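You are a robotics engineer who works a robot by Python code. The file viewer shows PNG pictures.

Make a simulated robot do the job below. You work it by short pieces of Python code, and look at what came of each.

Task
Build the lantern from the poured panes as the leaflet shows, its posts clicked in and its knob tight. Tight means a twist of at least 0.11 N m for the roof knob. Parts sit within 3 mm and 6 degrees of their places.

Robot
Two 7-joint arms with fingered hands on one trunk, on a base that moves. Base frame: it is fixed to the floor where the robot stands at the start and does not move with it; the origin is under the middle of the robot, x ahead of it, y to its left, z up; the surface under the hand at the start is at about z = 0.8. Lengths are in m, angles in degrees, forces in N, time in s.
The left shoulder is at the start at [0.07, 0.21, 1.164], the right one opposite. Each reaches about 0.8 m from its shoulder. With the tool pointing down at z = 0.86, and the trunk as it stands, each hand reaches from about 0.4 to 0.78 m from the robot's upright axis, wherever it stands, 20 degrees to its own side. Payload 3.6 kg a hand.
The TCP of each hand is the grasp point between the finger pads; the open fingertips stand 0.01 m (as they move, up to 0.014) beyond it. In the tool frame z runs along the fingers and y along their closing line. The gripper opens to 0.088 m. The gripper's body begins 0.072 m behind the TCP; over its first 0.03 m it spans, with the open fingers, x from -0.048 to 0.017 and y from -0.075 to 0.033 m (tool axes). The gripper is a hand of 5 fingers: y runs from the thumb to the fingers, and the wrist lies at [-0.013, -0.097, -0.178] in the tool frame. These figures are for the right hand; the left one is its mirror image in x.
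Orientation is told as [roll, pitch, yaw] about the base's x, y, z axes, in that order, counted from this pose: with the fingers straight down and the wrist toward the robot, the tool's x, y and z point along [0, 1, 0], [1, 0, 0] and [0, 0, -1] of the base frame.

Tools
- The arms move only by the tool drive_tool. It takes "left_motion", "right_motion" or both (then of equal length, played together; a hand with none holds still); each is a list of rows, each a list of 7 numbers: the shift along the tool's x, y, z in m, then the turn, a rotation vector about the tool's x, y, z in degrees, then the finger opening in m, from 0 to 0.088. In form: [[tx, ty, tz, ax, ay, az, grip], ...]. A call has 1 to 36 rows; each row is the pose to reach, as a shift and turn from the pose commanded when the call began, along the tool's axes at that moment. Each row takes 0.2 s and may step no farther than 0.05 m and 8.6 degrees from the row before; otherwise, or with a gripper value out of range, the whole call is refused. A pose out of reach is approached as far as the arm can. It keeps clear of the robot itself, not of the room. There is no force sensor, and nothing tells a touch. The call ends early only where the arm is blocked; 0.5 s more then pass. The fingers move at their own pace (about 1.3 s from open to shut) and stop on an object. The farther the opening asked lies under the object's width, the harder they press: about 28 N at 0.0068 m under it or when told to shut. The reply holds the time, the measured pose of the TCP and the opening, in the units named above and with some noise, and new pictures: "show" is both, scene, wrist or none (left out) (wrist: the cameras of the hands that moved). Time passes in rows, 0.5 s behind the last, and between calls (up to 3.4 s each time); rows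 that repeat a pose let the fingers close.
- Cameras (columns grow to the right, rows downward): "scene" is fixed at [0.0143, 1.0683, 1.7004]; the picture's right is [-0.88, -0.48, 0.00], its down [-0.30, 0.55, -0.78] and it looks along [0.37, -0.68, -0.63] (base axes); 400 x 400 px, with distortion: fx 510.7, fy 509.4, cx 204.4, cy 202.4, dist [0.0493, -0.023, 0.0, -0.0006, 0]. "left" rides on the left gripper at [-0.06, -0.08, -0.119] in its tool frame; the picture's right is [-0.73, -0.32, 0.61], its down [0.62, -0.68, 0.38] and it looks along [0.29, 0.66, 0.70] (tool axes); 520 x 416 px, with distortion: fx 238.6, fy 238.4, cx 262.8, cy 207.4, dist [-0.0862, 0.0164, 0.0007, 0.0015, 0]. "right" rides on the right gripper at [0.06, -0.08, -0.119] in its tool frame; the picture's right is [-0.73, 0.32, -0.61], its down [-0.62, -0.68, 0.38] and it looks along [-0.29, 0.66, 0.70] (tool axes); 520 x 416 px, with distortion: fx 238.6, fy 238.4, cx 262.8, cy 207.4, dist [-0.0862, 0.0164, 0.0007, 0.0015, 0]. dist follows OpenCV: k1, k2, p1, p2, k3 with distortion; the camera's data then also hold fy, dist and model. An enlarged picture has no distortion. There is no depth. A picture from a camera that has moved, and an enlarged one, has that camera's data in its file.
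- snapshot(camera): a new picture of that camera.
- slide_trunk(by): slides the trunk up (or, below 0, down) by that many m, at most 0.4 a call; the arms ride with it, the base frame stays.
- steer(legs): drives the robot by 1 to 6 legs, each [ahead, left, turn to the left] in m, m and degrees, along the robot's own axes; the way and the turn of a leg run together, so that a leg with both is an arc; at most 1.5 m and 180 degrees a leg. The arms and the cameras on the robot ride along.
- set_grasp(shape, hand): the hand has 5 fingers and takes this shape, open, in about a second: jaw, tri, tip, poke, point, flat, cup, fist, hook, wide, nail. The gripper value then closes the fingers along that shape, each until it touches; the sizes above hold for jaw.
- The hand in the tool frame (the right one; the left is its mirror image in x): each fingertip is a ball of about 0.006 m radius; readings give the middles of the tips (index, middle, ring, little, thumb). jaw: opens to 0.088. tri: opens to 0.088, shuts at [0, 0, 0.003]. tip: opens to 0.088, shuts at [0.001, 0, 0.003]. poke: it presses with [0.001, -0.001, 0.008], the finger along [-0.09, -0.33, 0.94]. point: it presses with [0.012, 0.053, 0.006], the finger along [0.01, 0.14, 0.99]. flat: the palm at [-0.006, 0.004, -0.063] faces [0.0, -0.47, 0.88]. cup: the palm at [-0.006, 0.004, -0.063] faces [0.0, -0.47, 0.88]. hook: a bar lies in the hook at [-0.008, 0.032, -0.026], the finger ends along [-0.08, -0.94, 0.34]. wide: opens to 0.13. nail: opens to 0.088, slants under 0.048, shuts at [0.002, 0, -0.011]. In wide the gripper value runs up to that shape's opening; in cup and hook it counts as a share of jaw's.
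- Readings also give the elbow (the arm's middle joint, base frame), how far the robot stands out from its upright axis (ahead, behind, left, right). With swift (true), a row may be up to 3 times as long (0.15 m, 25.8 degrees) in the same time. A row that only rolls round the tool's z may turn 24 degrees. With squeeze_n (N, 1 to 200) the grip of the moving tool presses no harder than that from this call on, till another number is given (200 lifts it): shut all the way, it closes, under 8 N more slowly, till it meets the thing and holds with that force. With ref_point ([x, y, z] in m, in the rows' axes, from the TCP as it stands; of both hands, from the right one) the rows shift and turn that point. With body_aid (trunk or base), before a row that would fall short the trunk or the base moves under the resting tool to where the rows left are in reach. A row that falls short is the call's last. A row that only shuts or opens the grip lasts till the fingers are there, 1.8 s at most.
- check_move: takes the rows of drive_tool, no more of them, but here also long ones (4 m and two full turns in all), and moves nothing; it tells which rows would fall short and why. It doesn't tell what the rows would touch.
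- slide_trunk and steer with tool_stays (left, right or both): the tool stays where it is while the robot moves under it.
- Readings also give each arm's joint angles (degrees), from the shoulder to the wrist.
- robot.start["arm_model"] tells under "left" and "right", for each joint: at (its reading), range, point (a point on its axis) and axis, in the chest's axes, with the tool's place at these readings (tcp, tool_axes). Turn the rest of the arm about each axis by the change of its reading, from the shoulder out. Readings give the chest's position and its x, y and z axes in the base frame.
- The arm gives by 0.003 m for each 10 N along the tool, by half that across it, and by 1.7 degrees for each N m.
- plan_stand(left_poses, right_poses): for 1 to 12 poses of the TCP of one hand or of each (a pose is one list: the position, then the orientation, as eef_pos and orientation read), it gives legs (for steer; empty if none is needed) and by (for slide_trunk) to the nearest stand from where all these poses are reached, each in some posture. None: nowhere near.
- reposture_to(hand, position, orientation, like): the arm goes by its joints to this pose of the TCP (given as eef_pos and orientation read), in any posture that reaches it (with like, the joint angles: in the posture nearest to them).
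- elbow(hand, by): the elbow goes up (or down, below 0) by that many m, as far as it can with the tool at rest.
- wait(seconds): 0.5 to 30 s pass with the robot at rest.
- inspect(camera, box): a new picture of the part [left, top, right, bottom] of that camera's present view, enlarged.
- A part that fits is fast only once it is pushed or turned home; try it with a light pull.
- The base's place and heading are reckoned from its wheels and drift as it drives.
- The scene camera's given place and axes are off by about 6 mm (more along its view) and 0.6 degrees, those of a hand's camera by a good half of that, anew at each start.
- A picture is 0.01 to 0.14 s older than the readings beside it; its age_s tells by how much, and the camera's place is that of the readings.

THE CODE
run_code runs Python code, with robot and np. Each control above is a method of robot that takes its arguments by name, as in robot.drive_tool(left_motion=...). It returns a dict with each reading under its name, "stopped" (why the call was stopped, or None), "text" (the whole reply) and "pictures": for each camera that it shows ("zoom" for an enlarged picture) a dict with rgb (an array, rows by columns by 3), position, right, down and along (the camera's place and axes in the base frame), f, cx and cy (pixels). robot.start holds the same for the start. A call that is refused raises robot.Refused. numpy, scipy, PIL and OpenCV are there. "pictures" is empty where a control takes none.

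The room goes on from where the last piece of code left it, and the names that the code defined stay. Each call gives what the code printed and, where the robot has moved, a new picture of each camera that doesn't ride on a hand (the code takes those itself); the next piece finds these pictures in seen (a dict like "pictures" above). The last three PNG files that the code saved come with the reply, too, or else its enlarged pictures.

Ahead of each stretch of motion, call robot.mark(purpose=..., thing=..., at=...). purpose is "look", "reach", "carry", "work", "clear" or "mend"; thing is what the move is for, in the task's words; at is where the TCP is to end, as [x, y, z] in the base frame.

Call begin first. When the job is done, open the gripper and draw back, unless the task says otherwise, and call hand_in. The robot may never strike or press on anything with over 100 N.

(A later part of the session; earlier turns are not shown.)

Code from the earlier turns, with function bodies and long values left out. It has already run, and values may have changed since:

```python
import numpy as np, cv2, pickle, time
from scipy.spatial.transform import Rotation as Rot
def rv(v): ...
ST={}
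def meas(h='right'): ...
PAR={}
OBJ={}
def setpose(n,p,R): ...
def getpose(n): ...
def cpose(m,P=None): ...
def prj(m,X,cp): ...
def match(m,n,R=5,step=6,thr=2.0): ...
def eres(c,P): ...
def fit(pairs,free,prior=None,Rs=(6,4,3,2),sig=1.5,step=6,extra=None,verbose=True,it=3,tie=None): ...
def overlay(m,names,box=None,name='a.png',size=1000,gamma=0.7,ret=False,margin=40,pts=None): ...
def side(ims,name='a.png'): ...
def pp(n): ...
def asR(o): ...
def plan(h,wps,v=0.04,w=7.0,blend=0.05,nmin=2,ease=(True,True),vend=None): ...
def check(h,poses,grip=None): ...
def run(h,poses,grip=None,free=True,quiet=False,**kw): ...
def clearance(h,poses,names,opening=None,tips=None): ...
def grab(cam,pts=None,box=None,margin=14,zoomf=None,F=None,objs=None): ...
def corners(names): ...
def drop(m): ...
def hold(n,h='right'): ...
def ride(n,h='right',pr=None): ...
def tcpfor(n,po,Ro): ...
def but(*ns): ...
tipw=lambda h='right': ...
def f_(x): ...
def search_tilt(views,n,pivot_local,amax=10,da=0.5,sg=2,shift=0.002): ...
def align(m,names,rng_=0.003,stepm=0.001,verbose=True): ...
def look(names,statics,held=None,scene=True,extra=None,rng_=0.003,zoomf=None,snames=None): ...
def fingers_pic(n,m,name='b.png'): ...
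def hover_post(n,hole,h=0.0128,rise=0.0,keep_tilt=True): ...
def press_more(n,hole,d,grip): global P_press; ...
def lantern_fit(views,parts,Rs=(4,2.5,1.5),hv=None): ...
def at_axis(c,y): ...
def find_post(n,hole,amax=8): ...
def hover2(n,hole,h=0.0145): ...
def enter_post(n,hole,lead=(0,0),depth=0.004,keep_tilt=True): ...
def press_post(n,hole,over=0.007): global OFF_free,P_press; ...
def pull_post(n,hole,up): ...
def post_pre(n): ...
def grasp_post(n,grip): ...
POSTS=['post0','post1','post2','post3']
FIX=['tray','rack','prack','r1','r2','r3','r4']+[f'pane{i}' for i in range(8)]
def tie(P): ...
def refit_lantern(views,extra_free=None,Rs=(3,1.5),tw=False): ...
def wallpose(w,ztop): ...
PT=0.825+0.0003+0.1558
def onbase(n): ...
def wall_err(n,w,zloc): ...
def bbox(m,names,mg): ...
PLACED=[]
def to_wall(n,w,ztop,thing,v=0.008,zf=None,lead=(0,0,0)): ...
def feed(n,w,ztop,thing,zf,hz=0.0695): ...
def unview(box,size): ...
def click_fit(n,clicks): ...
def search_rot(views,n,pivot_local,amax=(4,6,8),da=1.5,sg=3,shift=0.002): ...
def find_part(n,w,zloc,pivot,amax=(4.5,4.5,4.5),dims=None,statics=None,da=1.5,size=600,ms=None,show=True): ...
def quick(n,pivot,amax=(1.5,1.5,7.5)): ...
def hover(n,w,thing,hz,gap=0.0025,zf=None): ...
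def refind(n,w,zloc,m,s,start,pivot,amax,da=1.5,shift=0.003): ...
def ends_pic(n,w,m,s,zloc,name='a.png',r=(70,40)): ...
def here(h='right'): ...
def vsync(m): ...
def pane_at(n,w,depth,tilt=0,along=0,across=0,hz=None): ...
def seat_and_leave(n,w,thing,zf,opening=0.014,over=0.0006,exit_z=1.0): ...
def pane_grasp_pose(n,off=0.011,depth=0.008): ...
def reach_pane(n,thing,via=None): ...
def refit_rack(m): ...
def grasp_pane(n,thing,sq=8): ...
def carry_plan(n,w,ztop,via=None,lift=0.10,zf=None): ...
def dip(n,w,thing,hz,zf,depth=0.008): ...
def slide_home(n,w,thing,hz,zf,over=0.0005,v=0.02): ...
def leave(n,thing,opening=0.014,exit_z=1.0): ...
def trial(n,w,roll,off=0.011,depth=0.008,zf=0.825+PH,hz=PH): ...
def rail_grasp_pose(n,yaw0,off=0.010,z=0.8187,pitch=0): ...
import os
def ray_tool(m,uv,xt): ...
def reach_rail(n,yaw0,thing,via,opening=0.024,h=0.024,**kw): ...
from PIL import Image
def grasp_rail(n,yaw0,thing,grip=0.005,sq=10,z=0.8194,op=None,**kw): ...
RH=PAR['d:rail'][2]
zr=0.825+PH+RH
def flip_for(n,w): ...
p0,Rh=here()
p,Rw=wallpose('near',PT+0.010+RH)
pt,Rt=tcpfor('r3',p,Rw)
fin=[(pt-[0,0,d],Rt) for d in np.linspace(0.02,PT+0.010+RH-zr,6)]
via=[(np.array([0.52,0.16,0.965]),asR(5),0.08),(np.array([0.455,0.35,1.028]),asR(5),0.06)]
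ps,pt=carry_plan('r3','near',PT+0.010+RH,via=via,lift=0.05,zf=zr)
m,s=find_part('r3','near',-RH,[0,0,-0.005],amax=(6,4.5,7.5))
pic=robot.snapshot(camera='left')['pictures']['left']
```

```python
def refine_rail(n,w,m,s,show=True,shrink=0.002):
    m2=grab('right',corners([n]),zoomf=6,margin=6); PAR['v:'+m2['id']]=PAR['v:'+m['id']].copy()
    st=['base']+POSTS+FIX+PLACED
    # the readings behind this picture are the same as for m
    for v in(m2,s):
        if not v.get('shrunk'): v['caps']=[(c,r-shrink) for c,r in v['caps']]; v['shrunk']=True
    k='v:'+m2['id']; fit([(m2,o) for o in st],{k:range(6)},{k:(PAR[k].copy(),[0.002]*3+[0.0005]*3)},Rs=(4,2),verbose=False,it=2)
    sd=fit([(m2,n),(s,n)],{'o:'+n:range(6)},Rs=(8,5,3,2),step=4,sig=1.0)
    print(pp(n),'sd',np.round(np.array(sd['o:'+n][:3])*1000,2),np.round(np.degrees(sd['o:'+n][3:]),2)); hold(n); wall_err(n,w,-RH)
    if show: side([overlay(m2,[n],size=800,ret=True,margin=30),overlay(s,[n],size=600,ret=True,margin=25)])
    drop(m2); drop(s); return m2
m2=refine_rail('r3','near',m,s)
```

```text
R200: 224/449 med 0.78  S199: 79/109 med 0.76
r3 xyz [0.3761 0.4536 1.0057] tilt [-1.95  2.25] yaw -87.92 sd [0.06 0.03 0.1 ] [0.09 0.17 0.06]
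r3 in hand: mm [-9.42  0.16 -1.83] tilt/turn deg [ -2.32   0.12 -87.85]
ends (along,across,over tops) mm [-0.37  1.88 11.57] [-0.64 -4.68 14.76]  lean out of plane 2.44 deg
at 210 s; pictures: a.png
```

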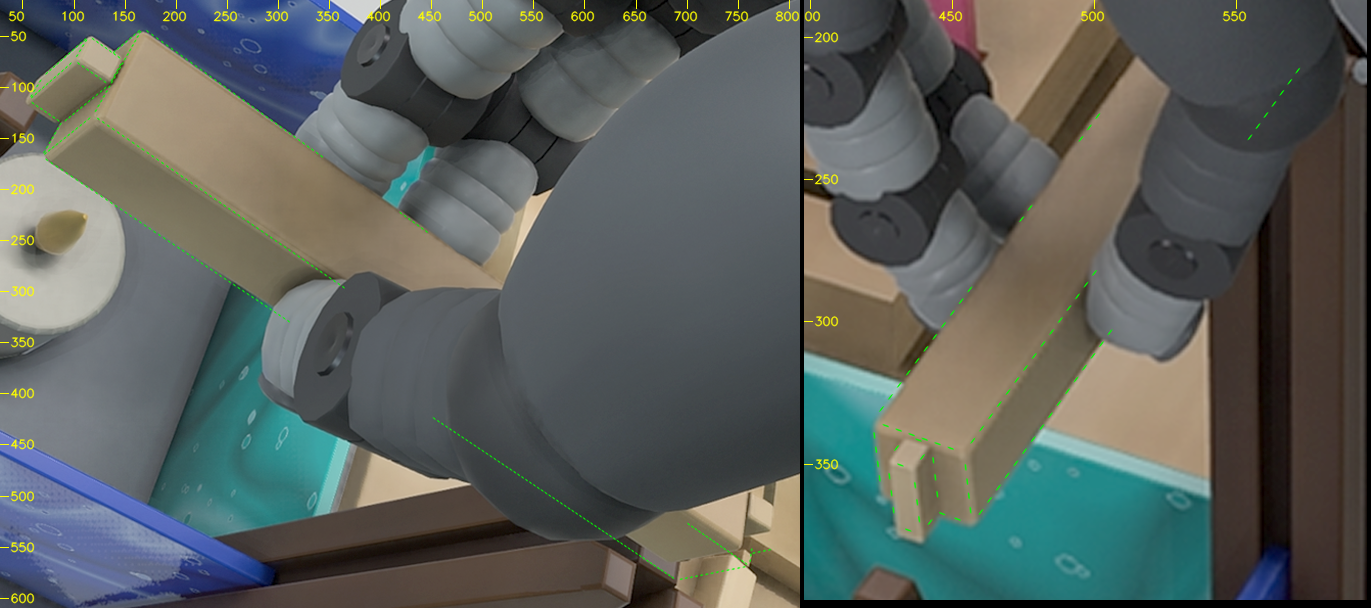

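```python
side([overlay(m2,[],size=650,ret=True,box=(20,20,220,220)),overlay(m2,[],size=650,ret=True,box=(610,450,810,650))])
```

```text
at 210 s; pictures: a.png
```

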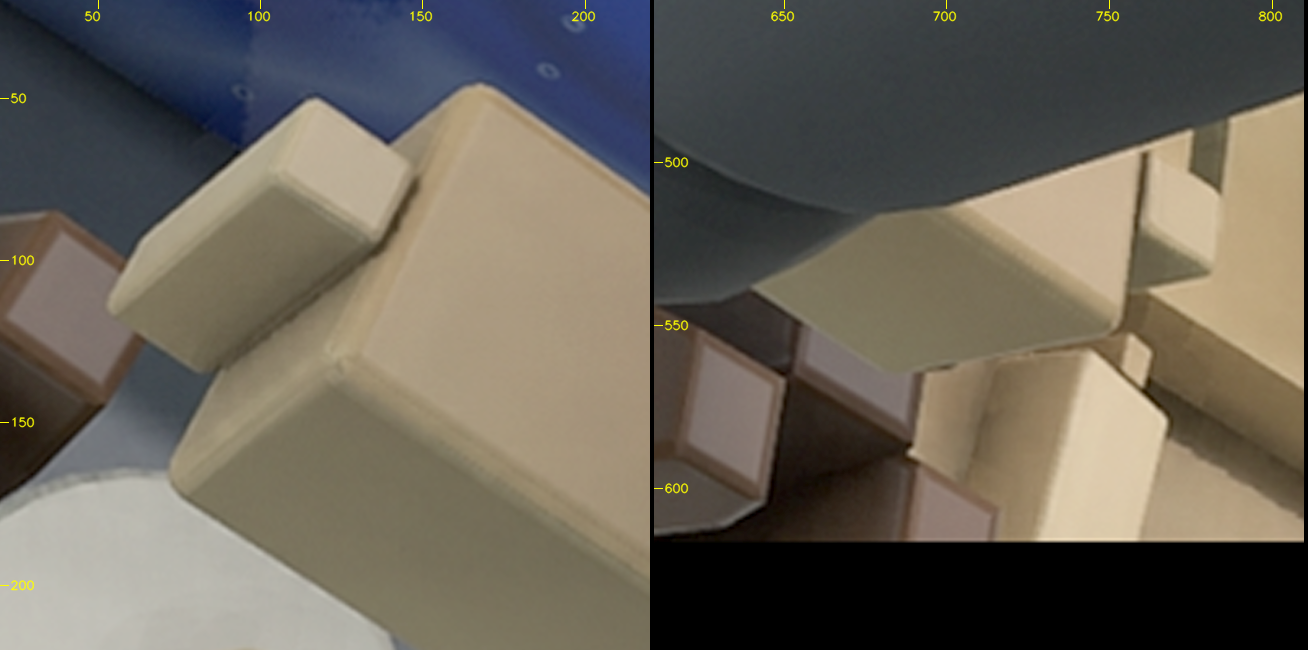

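```python
L,w_,h_,LT,wt,zt=PAR['d:rail']
clicks=[(m2,(125,133),(-L,-w_,0)),(m2,(168,44),(-L,w_,0)),(m2,(71,168),(-L,-w_,-h_)),(m2,(105,72),(-LT,-wt,-zt)),(m2,(117,49),(-LT,wt,-zt)),(m2,(52,114),(-LT,-wt,-h_+zt)),
 (m2,(755,552),(L,-w_,0)),(m2,(684,566),(L,-w_,-h_)),(m2,(783,534),(LT,-wt,-zt)),(m2,(784,510),(LT,wt,-zt)),(s,(423,337),(-L,w_,0)),(s,(455,347),(-L,-w_,0)),(s,(458,372),(-L,-w_,-h_))]
click_fit('r3',clicks); print(pp('r3')); wall_err('r3','near',-RH)
d0=PAR['d:rail'].copy()
sd=fit([(m2,'r3'),(s,'r3')],{'o:r3':range(6),'d:rail':range(6)},{'d:rail':(d0,[0.0005]*6)},Rs=(4,3,2),step=4,sig=1.0); print(pp('r3'),np.round(PAR['d:rail']*1000,2),np.round(np.array(sd['d:rail'])*1000,2)); wall_err('r3','near',-PAR['d:rail'][2])
side([overlay(m2,['r3'],size=800,ret=True,margin=30),overlay(s,['r3'],size=600,ret=True,margin=25)])
```

```text
[-1.9 -3.8  0.5 -1.9 -0.4  0.8 -1.7  3.4 -0.3  2.   4.7 -0.2  1.8 -0.   1.3  0.2 -2.8  0.7 -1.3 -0.8 -1.  -2.5 -0.4 -2.2 -0.6 -1.6]
r3 xyz [0.3773 0.4533 1.0049] tilt [-0.99  2.68] yaw -86.44
ends (along,across,over tops) mm [-0.3   1.74 11.73] [-0.39 -2.32 13.14]  lean out of plane 2.77 deg
R200: 313/420 med 0.17  S199: 91/108 med 0.78
r3 xyz [0.3769 0.4536 1.005 ] tilt [-0.85  1.62] yaw -86.45 [44.93  5.72 11.44 49.12  1.55 -0.22] [0.16 0.03 0.13 0.16 0.03 0.05]
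ends (along,across,over tops) mm [-0.62  1.59 11.85] [-0.72 -2.5  13.12]  lean out of plane 1.69 deg
at 210 s; pictures: a.png
```

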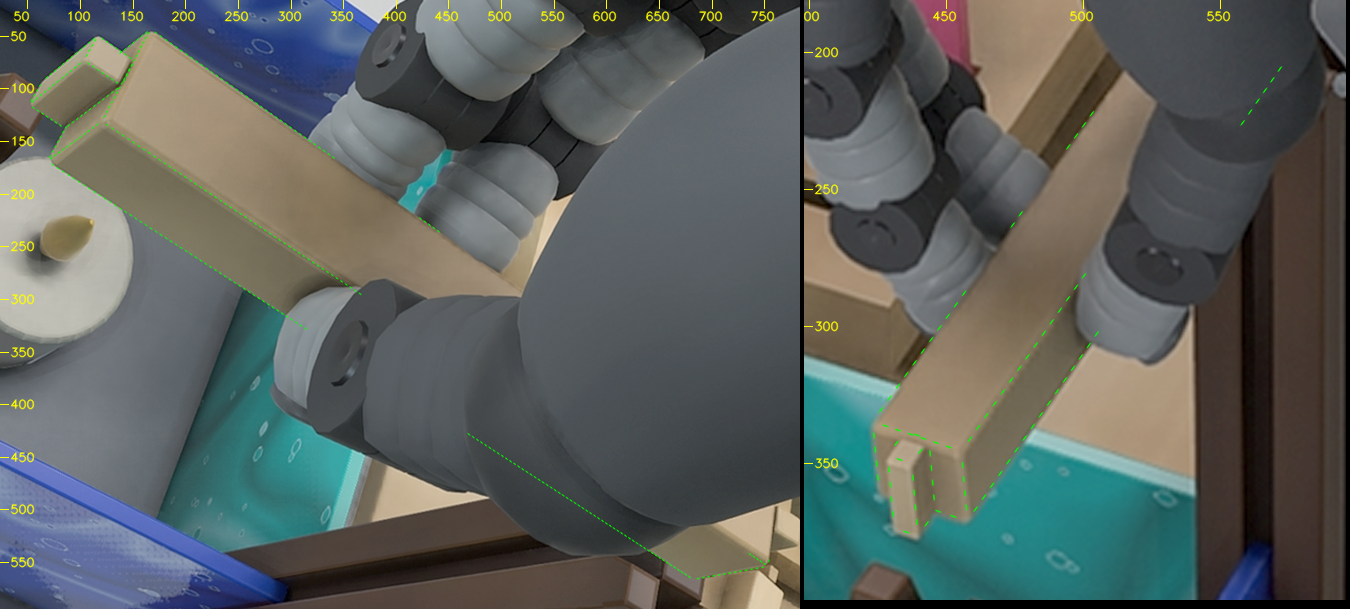

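```python
PAR['d:rail'][5]=-0.0001; RH=PAR['d:rail'][2]; zr=0.9065; hold('r3')
def rscore(views,n):
    t=0
    for v in views:
        c=match(v,n,R=2.5,step=4)
        if c is not None and len(c['I']): t+=(c['w']*np.exp(-0.5*(eres(c,PAR)/(0.8 if v['cam']=='right' else 1.2))**2)).sum()
    return t
def fit_rail(n,views,yaws=(0,-2,2),tilts=(0,-2,2),piv=None):
    p,R=getpose(n); sx=np.sign(R[:,0]@here()[1][:,0]); pv=p+R@np.array([sx*0.045,0,-0.005]); res=[]
    for az in yaws:
        for ay in tilts:
            Q=rv(R@np.radians([0,ay,az])); setpose(n,pv+Q@(p-pv),Q@R)
            try: fit([(v,n) for v in views],{'o:'+n:range(6)},Rs=(7,4,2),step=5,sig=1.0,it=2,verbose=False)
            except Exception as e: continue
            res.append((rscore(views,n),PAR['o:'+n].copy()))
    res.sort(key=lambda a:-a[0]); PAR['o:'+n]=res[0][1]; print('scores',[int(a[0]) for a in res])
    return fit([(v,n) for v in views],{'o:'+n:range(6)},Rs=(2,1.5),step=4,sig=1.0,it=2)
def find_rail(n,w,search=None,show=True,**kw):
    st=['base']+POSTS+FIX+PLACED
    m,s=look([n,'base']+POSTS,st,n,snames=[n]+POSTS)
    m2=grab('right',corners([n]),zoomf=6,margin=14)
    for v in(m2,s): v['caps']=[(c,r-0.002) for c,r in v['caps']]
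    k='v:'+m2['id']; PAR[k]=PAR['v:'+m['id']].copy()
    fit([(m2,o) for o in st],{k:range(6)},{k:(PAR[k].copy(),[0.002]*3+[0.0005]*3)},Rs=(4,2),verbose=False,it=2)
    if search: print('search',search_rot([m2,s],n,[0,0,-0.005],search,1.5,sg=4))
    fit_rail(n,[m2,s],**kw); print(pp(n)); hold(n); wall_err(n,w,-RH)
    if show: side([overlay(m2,[n]+POSTS,size=750,ret=True,box=bbox(m2,[n],50)),overlay(s,[n]+POSTS,size=550,ret=True,box=bbox(s,[n],35))])
    drop(m); drop(m2); drop(s); return m2,s
def goto_part(pt,Rt,dmax=0.005,amax=3):
    p0,Rh=here(); ang=np.degrees(Rot.from_matrix(Rt@Rh.T).magnitude()); k=int(max(2,np.ceil(ang/amax),np.ceil(np.linalg.norm(pt-p0)/dmax)))
    dr=Rot.from_matrix(Rt@Rh.T).as_rotvec(); ps=[]
    for i in range(1,k+1):
        u=i/k; uz=u if pt[2]<p0[2] else min(1,2*u); ul=min(1,u*1.2) if pt[2]<p0[2] else u
        ps.append((np.r_[p0[:2]+(pt-p0)[:2]*ul,p0[2]+(pt-p0)[2]*uz],rv(dr*ul)@Rh))
    return ps
def lowsign(n,w):   # +1 if the end on the index finger's side is the wall's +x end
    return float(np.sign(wallpose(w,PT)[1][:,0]@here()[1][:,0]))
def rail_at(n,w,depth,tilt,bias):
    sg=lowsign(n,w); return pane_at(n,w,depth,tilt=sg*tilt,along=-sg*bias,hz=RH)
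def hover_rail(n,w):
    ps=goto_part(*rail_at(n,w,-0.0052,3.5,0.001)); c=check('right',ps); assert c.startswith('every'),c
    pt=pane_at(n,w,PT-(zr-RH),hz=RH)[0]; robot.mark(purpose='carry',thing='rail',at=[float(x) for x in pt]); run('right',ps,free=False); ride(n)
hover_rail('r3','near'); m2,s=find_rail('r3','near')
```

```text
r3 in hand: mm [-9.37  0.96 -1.2 ] tilt/turn deg [ -0.94   0.47 -86.38]
2 rows t=211.7 stopped=None pos [0.3762 0.4601 0.9969] ori [-3.1, -1.2, 2.6] w 0.0082 err mm [ 0.4 -1.7  0.9] deg [ 0.06 -0.08  0.21]
   q [122.4, -2.9, -113.9, 110.4, 82.4, -80.3, 126.0] chest 1.165
R201: 2094/2274 med 0.27
v:R201 [-0.01  0.06  0.02] [-1.34 -0.3  -0.41] sd [0.03 0.02 0.05]
vsync: hand is off its aim by mm [-0.13 -1.43  0.58] deg [-0.04 -0.05  0.07]
scores [357, 301, 298, 286, 274, 193, 185, 162, 143]
R203: 347/507 med 0.22  S202: 91/109 med 0.48
r3 xyz [0.377  0.4514 0.9984] tilt [-3.31  0.05] yaw -83.67
r3 in hand: mm [-9.09  0.93 -1.32] tilt/turn deg [ -1.1    1.01 -86.06]
ends (along,across,over tops) mm [ 2.15 -0.68  3.07] [ 1.99 -0.01  8.69]  lean out of plane 0.39 deg
at 212 s; pictures: scene, a.png
```

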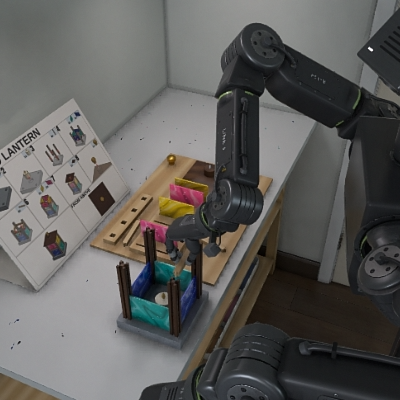

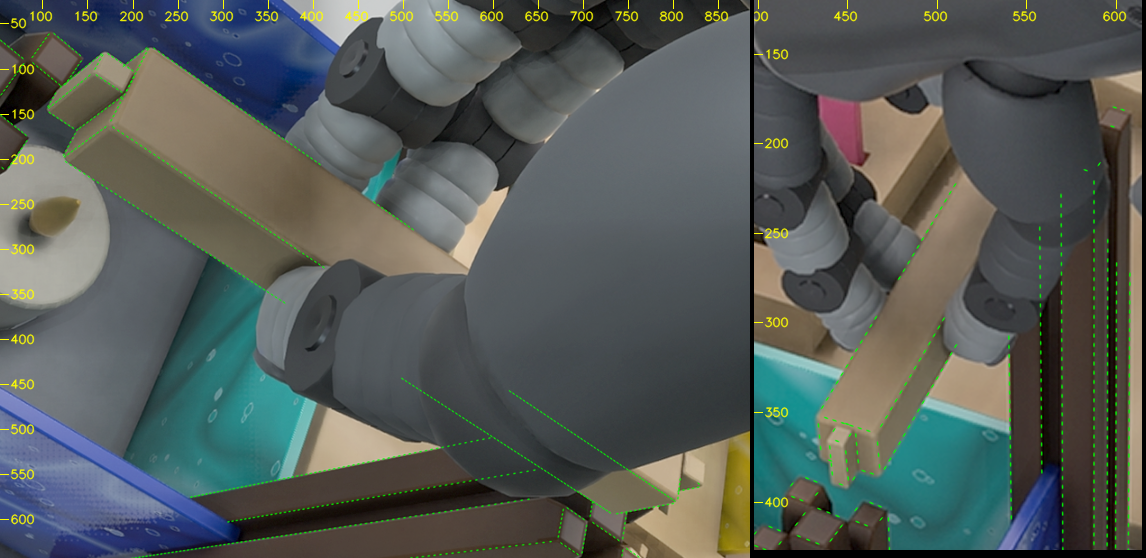

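```python
def enter1(n,w):
    ps=[rail_at(n,w,-0.0035,3.5,0.0011),rail_at(n,w,-0.0008,3.5,0.0011),rail_at(n,w,-0.0002,3.5,0.0009),rail_at(n,w,0.0002,3.5,-0.0004)]
    run('right',ps,free=False); ride(n)
enter1('r3','near'); m2,s=find_rail('r3','near',yaws=(0,-1.5,1.5),tilts=(0,-1.5,1.5))
```

```text
4 rows t=212.9 stopped=None pos [0.3758 0.463  0.9912] ori [-3.4, -2.0, 2.0] w 0.0091 err mm [0.  0.1 0.8] deg [ 0.01 -0.41 -0.1 ]
   q [121.8, -4.2, -114.5, 109.8, 81.9, -80.8, 127.0] chest 1.165
R204: 2168/2330 med 0.24
v:R204 [-0.03  0.17 -0.  ] [-0.3  -0.24 -0.54] sd [0.03 0.02 0.04]
vsync: hand is off its aim by mm [-0.5  -0.52 -0.23] deg [-0.16 -0.22 -0.14]
scores [253, 245, 233, 218, 176, 156, 131, 125, 117]
R206: 231/487 med 0.29  S205: 81/102 med 0.55
r3 xyz [0.3773 0.4533 0.9921] tilt [-4.47  1.28] yaw -82.74
r3 in hand: mm [-9.23  1.74 -1.23] tilt/turn deg [ -3.09   1.98 -84.51]
ends (along,across,over tops) mm [ 0.57 -1.31 -4.09] [0.27 1.06 3.23]  lean out of plane 1.74 deg
at 213 s; pictures: scene, a.png
```

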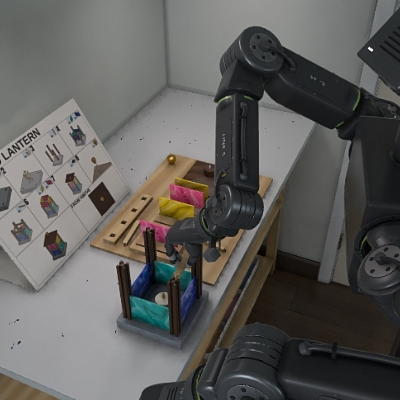

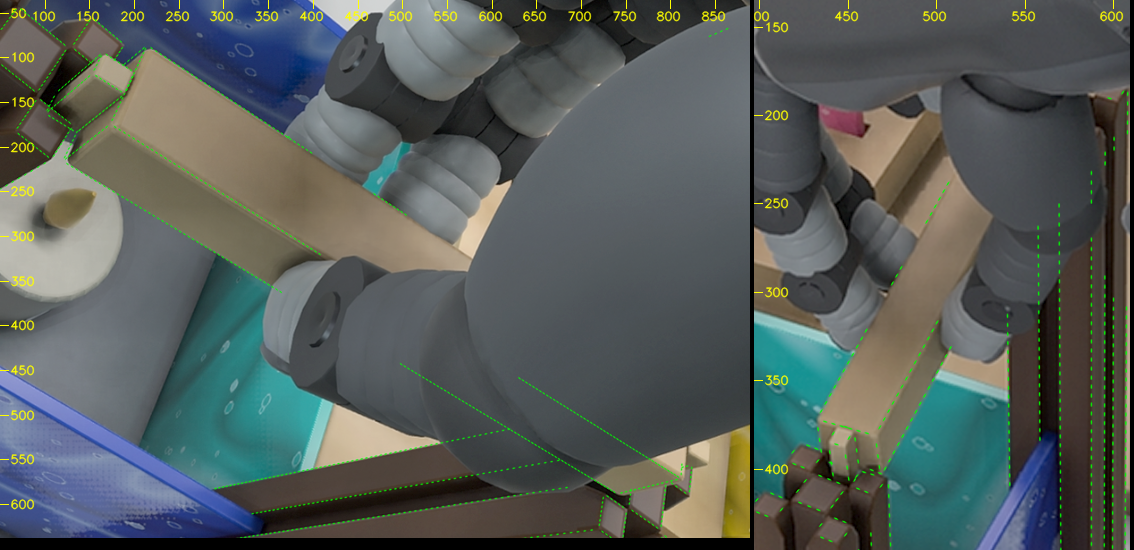

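```python
p,R=getpose('r3'); res=[]
for ax in (-3,0,3):
  for dz in (-0.0007,0,0.0007):
    for dy in (-0.0006,0,0.0006):
        Q=rv(R@np.radians([ax,0,0])); pv=p+R@[0,0,-0.005]; setpose('r3',pv+Q@(p-pv)+R@[0,dy,dz],Q@R)
        fit([(m2,'r3'),(s,'r3')],{'o:r3':range(6)},Rs=(5,3,2),step=5,sig=1.0,it=2,verbose=False); res.append((rscore([m2,s],'r3'),PAR['o:r3'].copy()))
res.sort(key=lambda a:-a[0]); print([int(a[0]) for a in res]); PAR['o:r3']=res[0][1]
fit([(m2,'r3'),(s,'r3')],{'o:r3':range(6)},Rs=(2,1.5),step=4,sig=1.0,it=2); print(pp('r3')); hold('r3'); wall_err('r3','near',-RH)
side([overlay(m2,['r3','post1'],size=600,ret=True,box=(40,40,300,300)),overlay(m2,['r3','post3'],size=600,ret=True,box=(650,400,910,660))]); drop(m2)
```

```text
[339, 338, 337, 326, 312, 299, 299, 297, 291, 289, 289, 266, 261, 258, 256, 254, 252, 252, 247, 232, 224, 215, 196, 196, 137, 135, 112]
R206: 327/493 med 0.19  S205: 91/101 med 0.46
r3 xyz [0.3769 0.4531 0.9925] tilt [-4.37 -0.03] yaw -82.77
r3 in hand: mm [-9.47  1.34 -1.68] tilt/turn deg [ -2.08   0.96 -84.6 ]
ends (along,across,over tops) mm [ 0.76 -1.4  -3.71] [0.46 0.82 3.73]  lean out of plane 0.43 deg
at 213 s; pictures: a.png
```

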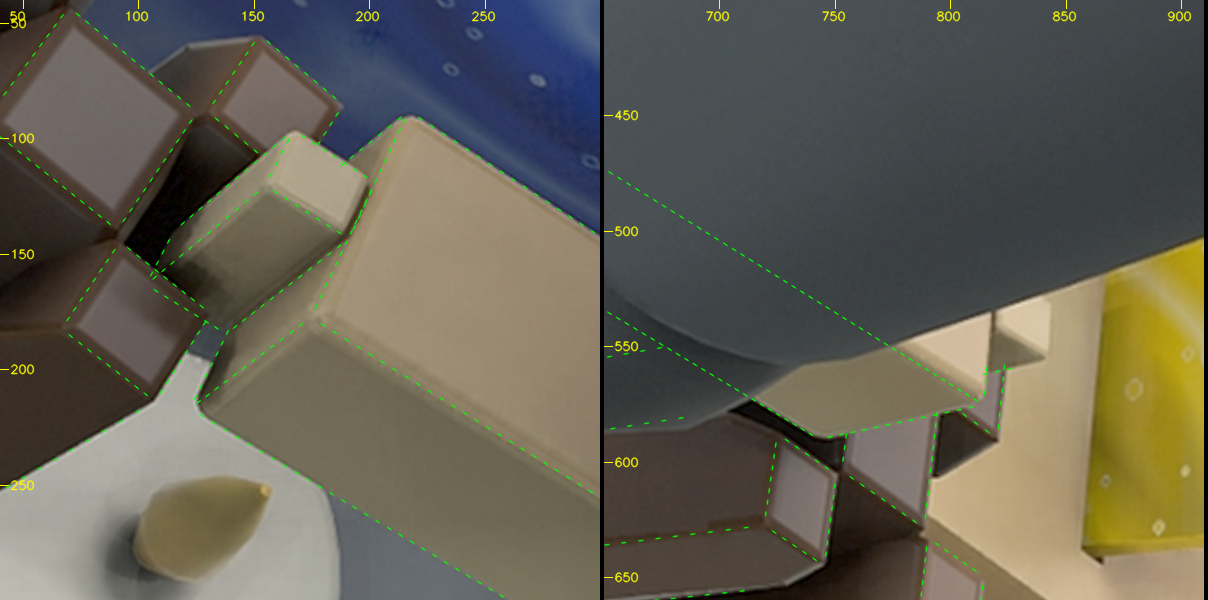

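```python
def fit_rail(n,views,yaws=(0,-2,2),tilts=(0,-2,2),piv=None):
    p,R=getpose(n); sx=np.sign(R[:,0]@here()[1][:,0]); pv=p+R@np.array([sx*0.045,0,-0.005]); res=[]
    def tr(Rs):
        try: fit([(v,n) for v in views],{'o:'+n:range(6)},Rs=Rs,step=5,sig=1.0,it=2,verbose=False)
        except Exception as e: return
        res.append((rscore(views,n),PAR['o:'+n].copy()))
    for az in yaws:
        for ay in tilts:
            Q=rv(R@np.radians([0,ay,az])); setpose(n,pv+Q@(p-pv),Q@R); tr((7,4,2))
    res.sort(key=lambda a:-a[0]); PAR['o:'+n]=res[0][1].copy(); p,R=getpose(n); pv=p+R@[0,0,-0.005]
    for ax in (-2.5,0,2.5):
        for dy,dz in ((0,0),(0.0006,0),(-0.0006,0),(0,0.0007),(0,-0.0007)):
            Q=rv(R@np.radians([ax,0,0])); setpose(n,pv+Q@(p-pv)+R@[0,dy,dz],Q@R); tr((5,3,2))
    res.sort(key=lambda a:-a[0]); PAR['o:'+n]=res[0][1]; print('scores',[int(a[0]) for a in res[:6]])
    return fit([(v,n) for v in views],{'o:'+n:range(6)},Rs=(2,1.5),step=4,sig=1.0,it=2)
def enter2(n,w,b=-0.0005):
    ps=[rail_at(n,w,0.0005,3.5,b),rail_at(n,w,0.002,2,b),rail_at(n,w,0.0045,0.7,b),rail_at(n,w,0.008,0,0)]
    c=check('right',ps); assert c.startswith('every'),c
    run('right',ps,free=False); ride(n)
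enter2('r3','near'); m2,s=find_rail('r3','near')
```

```text
4 rows t=214.1 stopped=None pos [0.377  0.4627 0.9821] ori [1.0, -1.7, 0.9] w 0.0076 err mm [ 1.3  0.4 -0.9] deg [0.19 0.22 0.36]
   q [119.8, -2.0, -114.3, 112.5, 77.5, -79.9, 132.2] chest 1.164
R207: 1907/2106 med 0.33
v:R207 [0.05 0.06 0.05] [-0.95 -0.3  -1.41] sd [0.03 0.02 0.04]
vsync: hand is off its aim by mm [ 0.   -0.17 -0.01] deg [0.16 0.24 0.33]
scores [340, 340, 340, 340, 339, 339]
R209: 324/499 med 0.19  S208: 84/95 med 0.40
r3 xyz [0.3771 0.4527 0.9834] tilt [2.78 0.72] yaw -83.85
r3 in hand: mm [-9.47  1.3  -0.61] tilt/turn deg [ -0.27   3.26 -84.76]
ends (along,across,over tops) mm [-0.35 -0.21 -6.66] [ -0.47   0.12 -11.54]  lean out of plane 0.42 deg
at 214 s; pictures: scene, a.png
```

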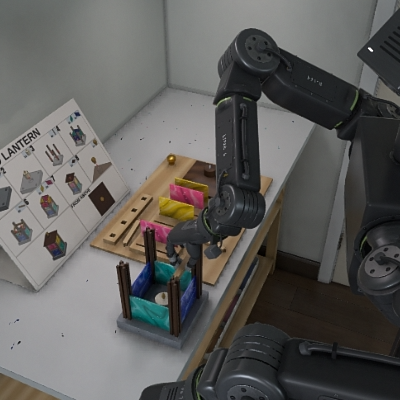

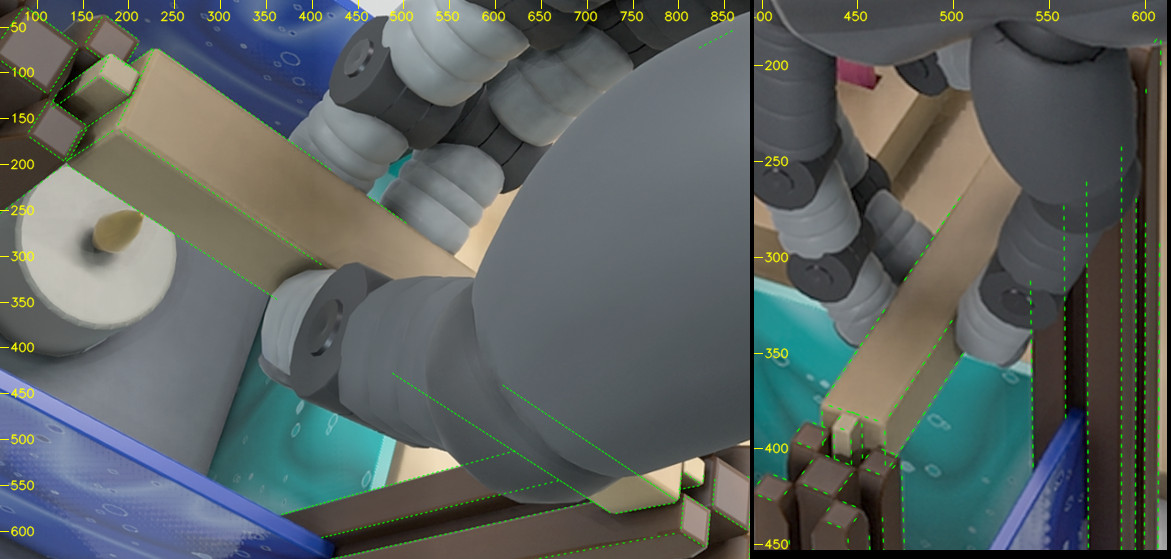

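```python
def slide_rail(n,w,depth,v=0.012):
    pt,Rt=rail_at(n,w,depth,0,0); p0,Rh=here()
    ps=plan('right',[(np.r_[pt[:2],max(pt[2]+0.002,p0[2]-0.008)],Rt,0.003),(pt,Rt)],v=v)
    c=check('right',ps); assert c.startswith('every'),c
    print(clearance('right',ps,but(n))); run('right',ps,free=False); ride(n)
slide_rail('r3','near',0.045); m2,s=find_rail('r3','near',tilts=(0,-3,3,6,-6),yaws=(0,))
```

```text
post3 13.9mm@row6/s60, post1 22.4mm@row2/s26, pane5 43.5mm@row6/s29, pane3 55.2mm@row6/s29, pane0 67.3mm@row6/s42
7 rows t=215.9 stopped=None pos [0.3752 0.4636 0.9471] ori [-1.6, -2.6, 0.5] w 0.0071 err mm [-0.5  1.4  0.5] deg [ 0.23 -0.24 -0.26]
   q [115.8, -6.0, -117.8, 110.0, 75.2, -80.6, 134.1] chest 1.164
R210: 2396/2680 med 0.28
v:R210 [-0.05  0.04  0.07] [-0.87 -0.2  -1.37] sd [0.02 0.01 0.04]
vsync: hand is off its aim by mm [-0.75  0.54 -0.17] deg [ 0.15 -0.05 -0.27]
scores [195, 195, 191, 187, 187, 186]
R212: 211/339 med 0.14  S211: 34/41 med 0.44
r3 xyz [0.3768 0.4527 0.9468] tilt [0.46 1.52] yaw -84.01
r3 in hand: mm [-10.14   1.75  -0.03] tilt/turn deg [ -1.16   4.76 -84.41]
ends (along,across,over tops) mm [ -0.    -0.66 -45.2 ] [ -0.01  -0.6  -46.25]  lean out of plane 1.46 deg
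at 216 s; pictures: scene, a.png
```

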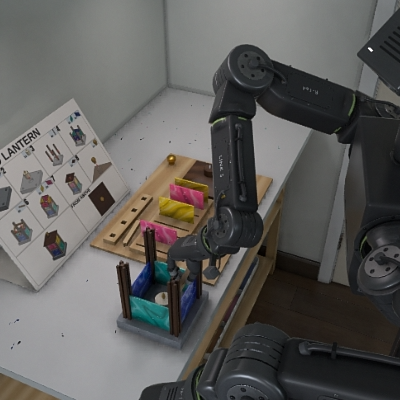

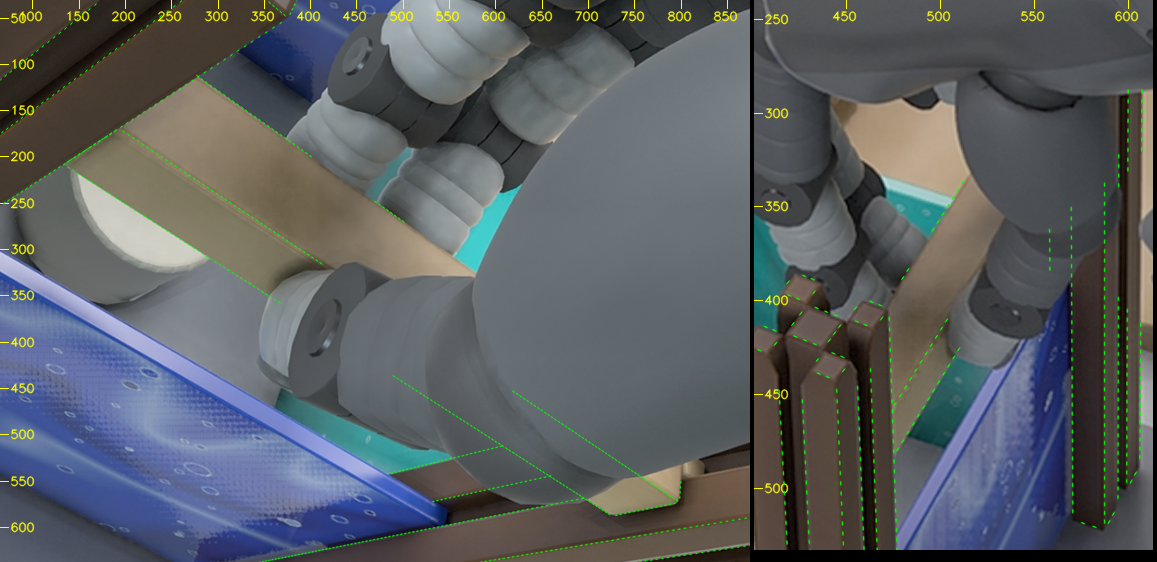

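```python
slide_rail('r3','near',PT-(zr-RH)+0.0005); m2,s=find_rail('r3','near',tilts=(0,-3,3),yaws=(0,)); print('seat error mm',(PAR['o:r3'][2]-zr)*1000)
```

```text
pane5 4.2mm@row7/s29, post3 10.1mm@row7/s87, post1 14.1mm@row7/s71, pane3 31.0mm@row7/s29, pane0 48.8mm@row7/s62
8 rows t=218.1 stopped=None pos [0.3763 0.4638 0.9047] ori [-2.2, -3.8, 0.5] w 0.0095 err mm [ 1.   0.9 -0.8] deg [-0.06  0.12  0.02]
   q [110.9, -9.3, -122.1, 108.0, 70.3, -80.3, 137.8] chest 1.164
R213: 2820/3055 med 0.28
v:R213 [-0.05  0.06  0.08] [-0.81 -0.68 -0.42] sd [0.02 0.01 0.02]
vsync: hand is off its aim by mm [0.19 0.14 0.06] deg [-0.12  0.12  0.05]
scores [197, 186, 184, 184, 183, 183]
R215: 210/338 med 0.17  S214: 34/39 med 0.20
r3 xyz [0.3771 0.4526 0.9065] tilt [ 0.06 -0.18] yaw -83.82
r3 in hand: mm [-10.55   1.64  -0.47] tilt/turn deg [ -0.78   4.65 -84.24]
ends (along,across,over tops) mm [  0.25  -0.13 -85.98] [  0.25   0.27 -86.05]  lean out of plane -0.19 deg
seat error mm 0.022373558801414006
at 218 s; pictures: scene, a.png
```

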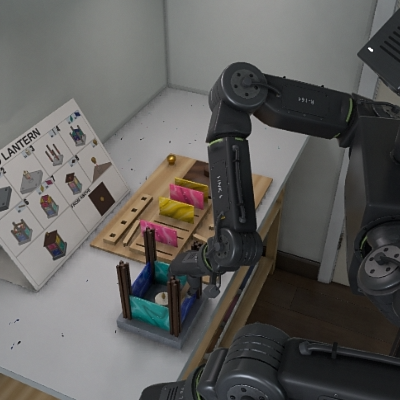

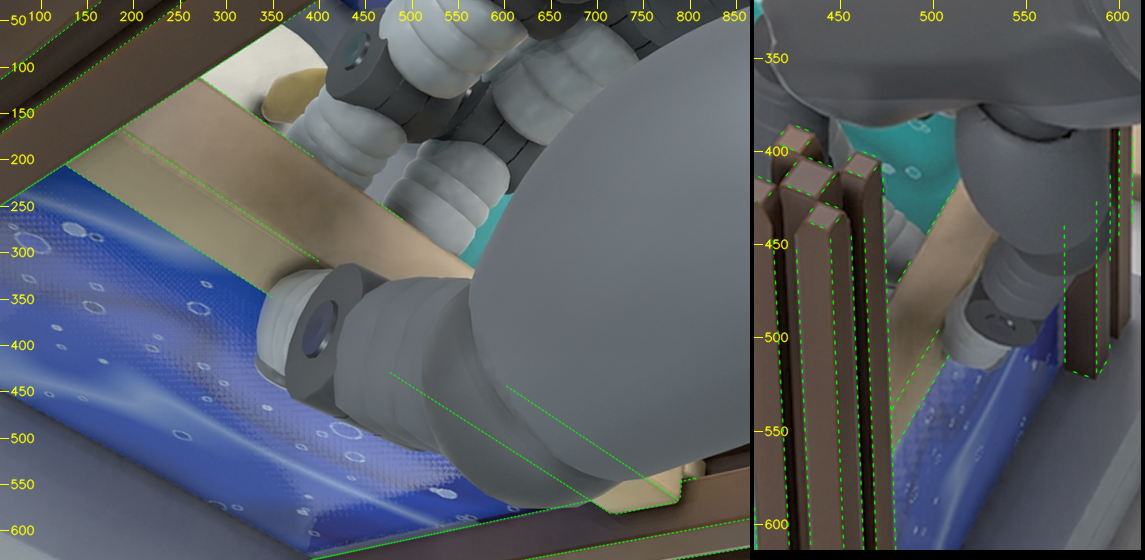

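```python
leave('r3','rail',opening=0.02)
def hs2(h='right',tips=None,pr=None,opening=None): pass
for off in (24,30,34):
    for op in (0.02,0.014):
        g,Rg=rail_grasp_pose('r4',10,off=off/1000,z=0.8235)
        print(off,op,clearance('right',[(g,Rg)],but('r4'),op))
g,Rg=rail_grasp_pose('r4',10,off=0.032,z=0.8235); p0=here()[0]
via=[(np.array([0.50,0.43,1.012]),None,0.05),(np.array([0.60,0.35,0.975]),None,0.05)]
ps=plan('right',via+[(g+[0,0,0.075],Rg,0.04),(g+[0,0,0.018],Rg)])
print(check('right',ps)[:150]); print(clearance('right',ps,but(),0.02)); print(np.round([p for p,_ in ps],3))
```

```text
9 rows t=221.1 stopped=None pos [0.3764 0.463  1.0008] ori [-2.2, -3.7, 0.5] w 0.0208 err mm [ 0.9 -0.1  0.8] deg [ 0.06  0.11 -0.03]
   q [124.2, -4.9, -114.8, 110.5, 82.4, -80.7, 129.8] chest 1.165
24 0.02 prack -2.9mm@row0/s41, rack -1.0mm@row0/s16, pane1 2.0mm@row0/s4, tray 4.9mm@row0/s29, post2 34.3mm@row0/s99
24 0.014 prack -0.9mm@row0/s41, rack 2.0mm@row0/s16, pane1 2.3mm@row0/s4, tray 4.9mm@row0/s29, post2 34.3mm@row0/s99
30 0.02 prack -2.5mm@row0/s41, rack -1.6mm@row0/s16, tray 4.9mm@row0/s29, pane1 6.4mm@row0/s4, post2 28.9mm@row0/s99
30 0.014 prack -0.4mm@row0/s41, rack 1.3mm@row0/s16, tray 4.9mm@row0/s29, pane1 6.7mm@row0/s4, post2 28.9mm@row0/s99
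34 0.02 prack -2.2mm@row0/s41, rack -2.1mm@row0/s16, tray 4.9mm@row0/s29, pane1 9.7mm@row0/s4, post2 25.4mm@row0/s99
34 0.014 prack -0.0mm@row0/s41, rack 0.9mm@row0/s16, tray 4.9mm@row0/s29, pane1 10.0mm@row0/s4, post2 25.4mm@row0/s99
every row is in reach
right fingertips at the last pose, as now bent (base frame): [[0.645, 0.331, 0.838], [0.648, 0.317, 0.838], [0.63, 0.299, 0.888]
rack 10.9mm@row13/s16, prack 10.9mm@row13/s29, pane1 13.5mm@row13/s6, r4 13.6mm@row13/s29, post2 17.2mm@row4/s16
[[0.382 0.461 1.001]
 [0.4   0.457 1.002]
 [0.429 0.449 1.005]
 [0.467 0.438 1.008]
 [0.503 0.423 1.007]
 [0.535 0.402 0.999]
 [0.565 0.378 0.988]
 [0.592 0.356 0.972]
 [0.612 0.338 0.943]
 [0.624 0.326 0.91 ]
 [0.629 0.321 0.881]
 [0.63  0.32  0.86 ]
 [0.63  0.32  0.847]
 [0.63  0.32  0.842]]
at 221 s; pictures: scene
```

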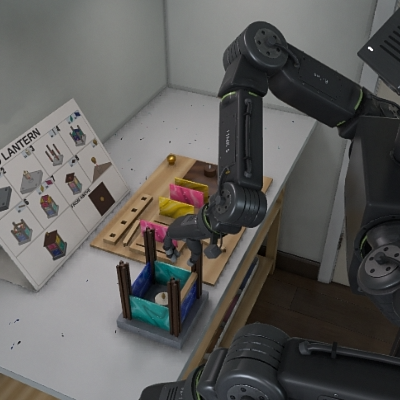

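```python
g,Rg=rail_grasp_pose('r4',10,off=0.031,z=0.8235)
ps=plan('right',via+[(g+[0,0,0.075],Rg,0.04),(g+[0,0,0.013],Rg)])
assert check('right',ps).startswith('every'); print(clearance('right',ps,but(),0.014))
robot.mark(purpose='reach',thing='rail',at=[float(x) for x in g])
run('right',ps,0.014,free=False); print(ST['right_fingertips'])
n='r4'; X=corners([n]); X=np.r_[X+[0.06,0.08,0],X-[0.06,0.06,0],X+[0.06,-0.06,0],X-[0.09,-0.08,0]]
m=grab('right',X); s=grab('scene',np.r_[corners([n,'prack']),tipw()])
align(m,FIX+['base']+POSTS); vsync(m)
fit([(m,n),(s,n)],{'o:'+n:[0,1,2,5]},Rs=(5,3,1.5)); print(pp(n))
fit([(v,o) for v in (m,s) for o in('prack',)],{'o:prack':[0,1,2,5],'d:prack':[0,1]},Rs=(5,3,1.5)); print(pp('prack'),PAR['d:prack'])
side([overlay(m,but(),size=800,ret=True,box=bbox(m,[n],160),pts=prj(m,tipw(),cpose(m))),overlay(s,but(),size=600,ret=True)]); drop(m); drop(s)
```

```text
rack 7.7mm@row13/s16, r4 7.7mm@row13/s29, prack 8.1mm@row13/s29, pane1 11.3mm@row13/s5, post2 16.7mm@row4/s16
14 rows t=224.2 stopped=None pos [0.6305 0.3195 0.8358] ori [-0.2, -0.1, 11.6] w 0.0136 err mm [ 0.1  0.4 -0.7] deg [-0.18 -0.14 -0.06]
   q [94.3, 28.3, -125.2, 85.8, 51.6, -47.3, 89.6] chest 1.164
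[[0.0067, 0.0133, 0.0032], [-0.0066, 0.0134, 0.0041], [-0.0209, -0.0062, -0.0474], [-0.0315, -0.0069, -0.0526], [-0.0002, -0.014, 0.0035]]
R216: 733/1057 med 0.22
v:R216 [ 0.06  0.1  -0.02] [-1.09 -1.28  0.5 ] sd [0.04 0.02 0.04]
vsync: hand is off its aim by mm [ 0.01  0.56 -0.57] deg [-0.4   0.1   0.07]
R216: 116/171 med 0.28  S217: 43/54 med 0.16
r4 xyz [0.6367 0.2891 0.8204] tilt [0. 0.] yaw 101.62
R216: 138/150 med 0.05  S217: 37/38 med 0.12
prack xyz [0.6767 0.2447 0.8212] tilt [0. 0.] yaw 5.60 [0.0169 0.1025 0.015 ]
at 224 s; pictures: scene, a.png
```

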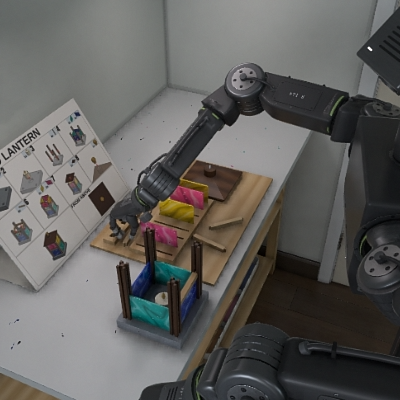

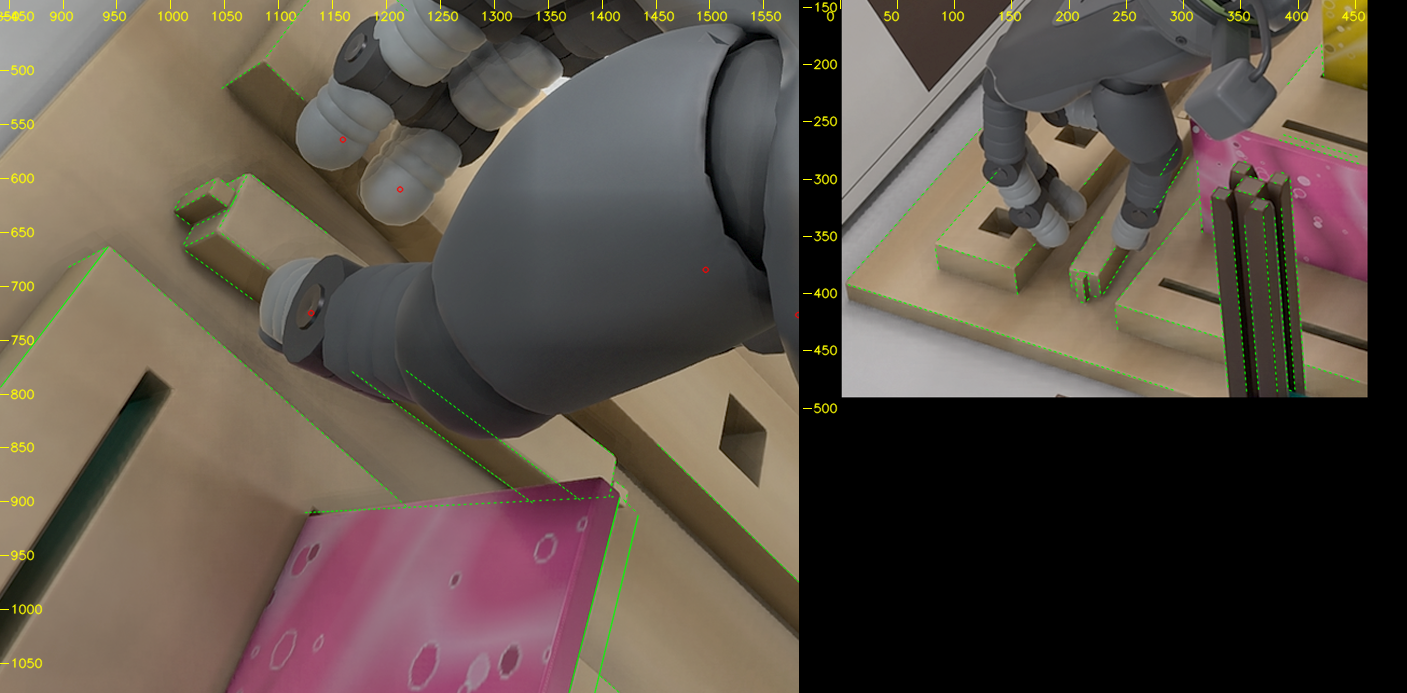

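```python
s2=grab('scene',corners(['pane1']))
print(search_tilt([m,s2],'pane1',[0,0,-0.062],5,0.5,sg=1,shift=0.001))
fit([(m,'pane1'),(s2,'pane1')],{'o:pane1':[0,1,3,5]},Rs=(6,4,2)); print(pp('pane1'))
PAR['o:r4'][2]=0.8197; fit([(m,'r4'),(s,'r4')],{'o:r4':[0,1,5]},Rs=(5,3,1.5)); print(pp('r4'))
p,R=getpose('r4')
for o in ['rack','prack']:
    po,Ro=getpose(o); d=PAR[OBJ[o][1]]; sg=1 if o=='rack' else -1
    a=(po+Ro@[sg*d[0],-d[1],0]-p)@R; b=(po+Ro@[sg*d[0],d[1],0]-p)@R
    print(o,[round(1000*np.interp(x,[a[0],b[0]],[a[1],b[1]]),1) for x in (0.017,0.024,0.031,0.038)],'top',po[2])
print('tips in rail frame',np.round((tipw()[[0,1,4]]-p)@R*1000,1), 'tcp',np.round((here()[0]-p)@R*1000,1))
for off in (0.028,0.031,0.034):
    g,Rg=rail_grasp_pose('r4',10,off=off,z=0.8225); print(off,clearance('right',[(g,Rg)],but('r4'),0.013))
side([overlay(m,['pane1','r4'],size=600,ret=True,box=bbox(m,['r4'],160)),overlay(s2,['pane1'],size=600,ret=True)]); drop(m); drop(s2)
```

```text
(array([-0.001,  0.   ,  0.001]), np.float64(-3.5), np.float64(0.0))
R216: 353/372 med 0.15  S218: 76/90 med 0.64
pane1 xyz [0.5513 0.2918 0.8789] tilt [-2.44  0.  ] yaw 5.61
R216: 112/160 med 0.37  S217: 46/54 med 0.14
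r4 xyz [0.6371 0.2889 0.8197] tilt [0. 0.] yaw 101.64
rack [np.float64(23.2), np.float64(22.4), np.float64(21.7), np.float64(21.0)] top 0.8218746604140079
prack [np.float64(-20.2), np.float64(-20.9), np.float64(-21.6), np.float64(-22.4)] top 0.8211929076460839
tips in rail frame [[ 38.1 -13.   12.9]
 [ 24.8 -13.1  12.1]
 [ 31.2  14.3  12.8]] tcp [31.4  0.3 16.2]
0.028 prack -1.4mm@row0/s40, rack 2.0mm@row0/s15, pane1 2.4mm@row0/s4, tray 3.6mm@row0/s42, post2 30.6mm@row0/s99
0.031 prack -1.2mm@row0/s40, rack 1.6mm@row0/s15, tray 3.6mm@row0/s42, pane1 4.5mm@row0/s4, post2 27.9mm@row0/s99
0.034 prack -1.0mm@row0/s40, rack 1.3mm@row0/s15, tray 3.6mm@row0/s42, pane1 6.8mm@row0/s4, post2 25.3mm@row0/s99
at 224 s; pictures: a.png
```

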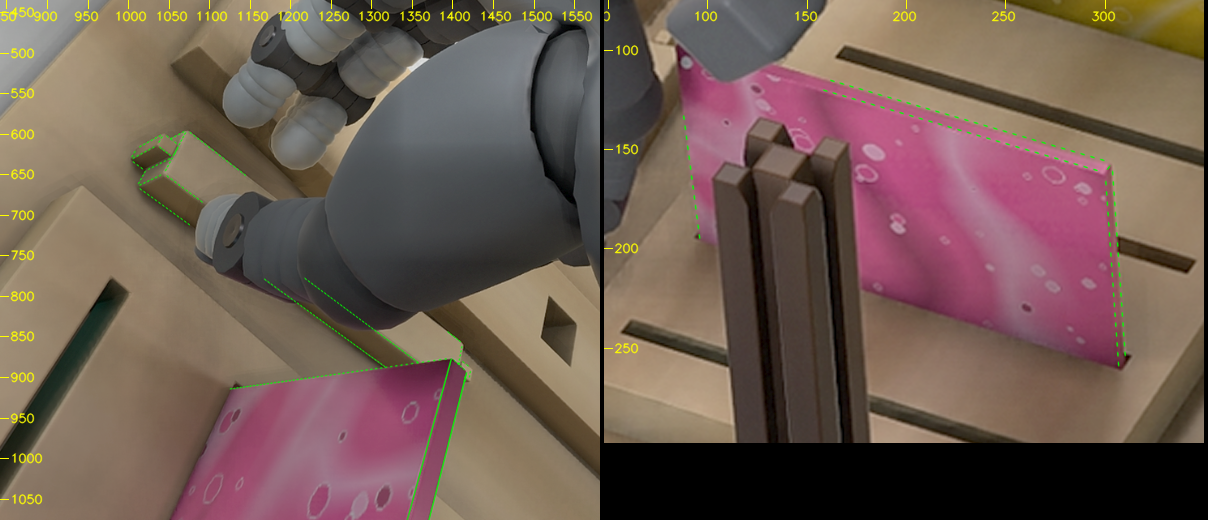

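```python
g,Rg=rail_grasp_pose('r4',10,off=0.032,z=0.8212); g=g+Rg[:,1]*0.0003
ps=[(np.r_[g[:2],z],Rg) for z in (0.832,0.8275,0.8245,0.8228,0.8212,0.8212)]
robot.mark(purpose='reach',thing='rail',at=[float(x) for x in g])
run('right',ps,[0.014,0.014,0.014,0.0108,0.0108,0.005],free=False,squeeze_n=10); print(ST['right_fingertips'])
FIX.remove('r4'); n='r4'
m=grab('right',X); s=grab('scene',np.r_[corners([n,'prack']),tipw()]); align(m,FIX+['base']+POSTS); vsync(m)
m2=grab('right',corners([n]),zoomf=6,margin=14); PAR['v:'+m2['id']]=PAR['v:'+m['id']].copy()
for v in(m2,s): v['caps']=[(c,r-0.002) for c,r in v['caps']]
fit_rail(n,[m2,s],yaws=(0,-2,2,4,-4),tilts=(0,)); print(pp(n)); hold(n)
side([overlay(m2,[n,'rack','prack','pane1'],size=750,ret=True,box=bbox(m2,[n],80)),overlay(s,[n,'rack','prack'],size=600,ret=True)]); drop(m); drop(s); drop(m2)
```

```text
6 rows t=226.4 stopped=None pos [0.6325 0.321  0.8242] ori [0.3, -0.5, 11.7] w 0.0104 err mm [2.  0.8 3. ] deg [ 0.39 -0.43  0.07]
   q [92.2, 27.9, -124.9, 84.4, 49.2, -46.3, 91.0] chest 1.165
[[0.0068, 0.0087, 0.0036], [-0.007, 0.0084, 0.0025], [-0.0209, -0.0052, -0.0515], [-0.0302, -0.0053, -0.055], [0.0006, -0.0115, 0.002]]
R219: 695/1011 med 0.22
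v:R219 [0.06 0.18 0.08] [-1.31 -3.2   0.56] sd [0.04 0.04 0.04]
vsync: hand is off its aim by mm [ 0.44 -1.91  2.39] deg [ 0.31 -0.33  0.15]
scores [126, 123, 122, 121, 121, 120]
R221: 138/334 med 0.13  S220: 37/53 med 0.38
r4 xyz [0.6367 0.2884 0.8178] tilt [0.82 3.05] yaw 99.46
r4 in hand: mm [-30.44  -0.49   5.69] tilt/turn deg [ 3.4   1.64 87.63]
at 227 s; pictures: scene, a.png
```

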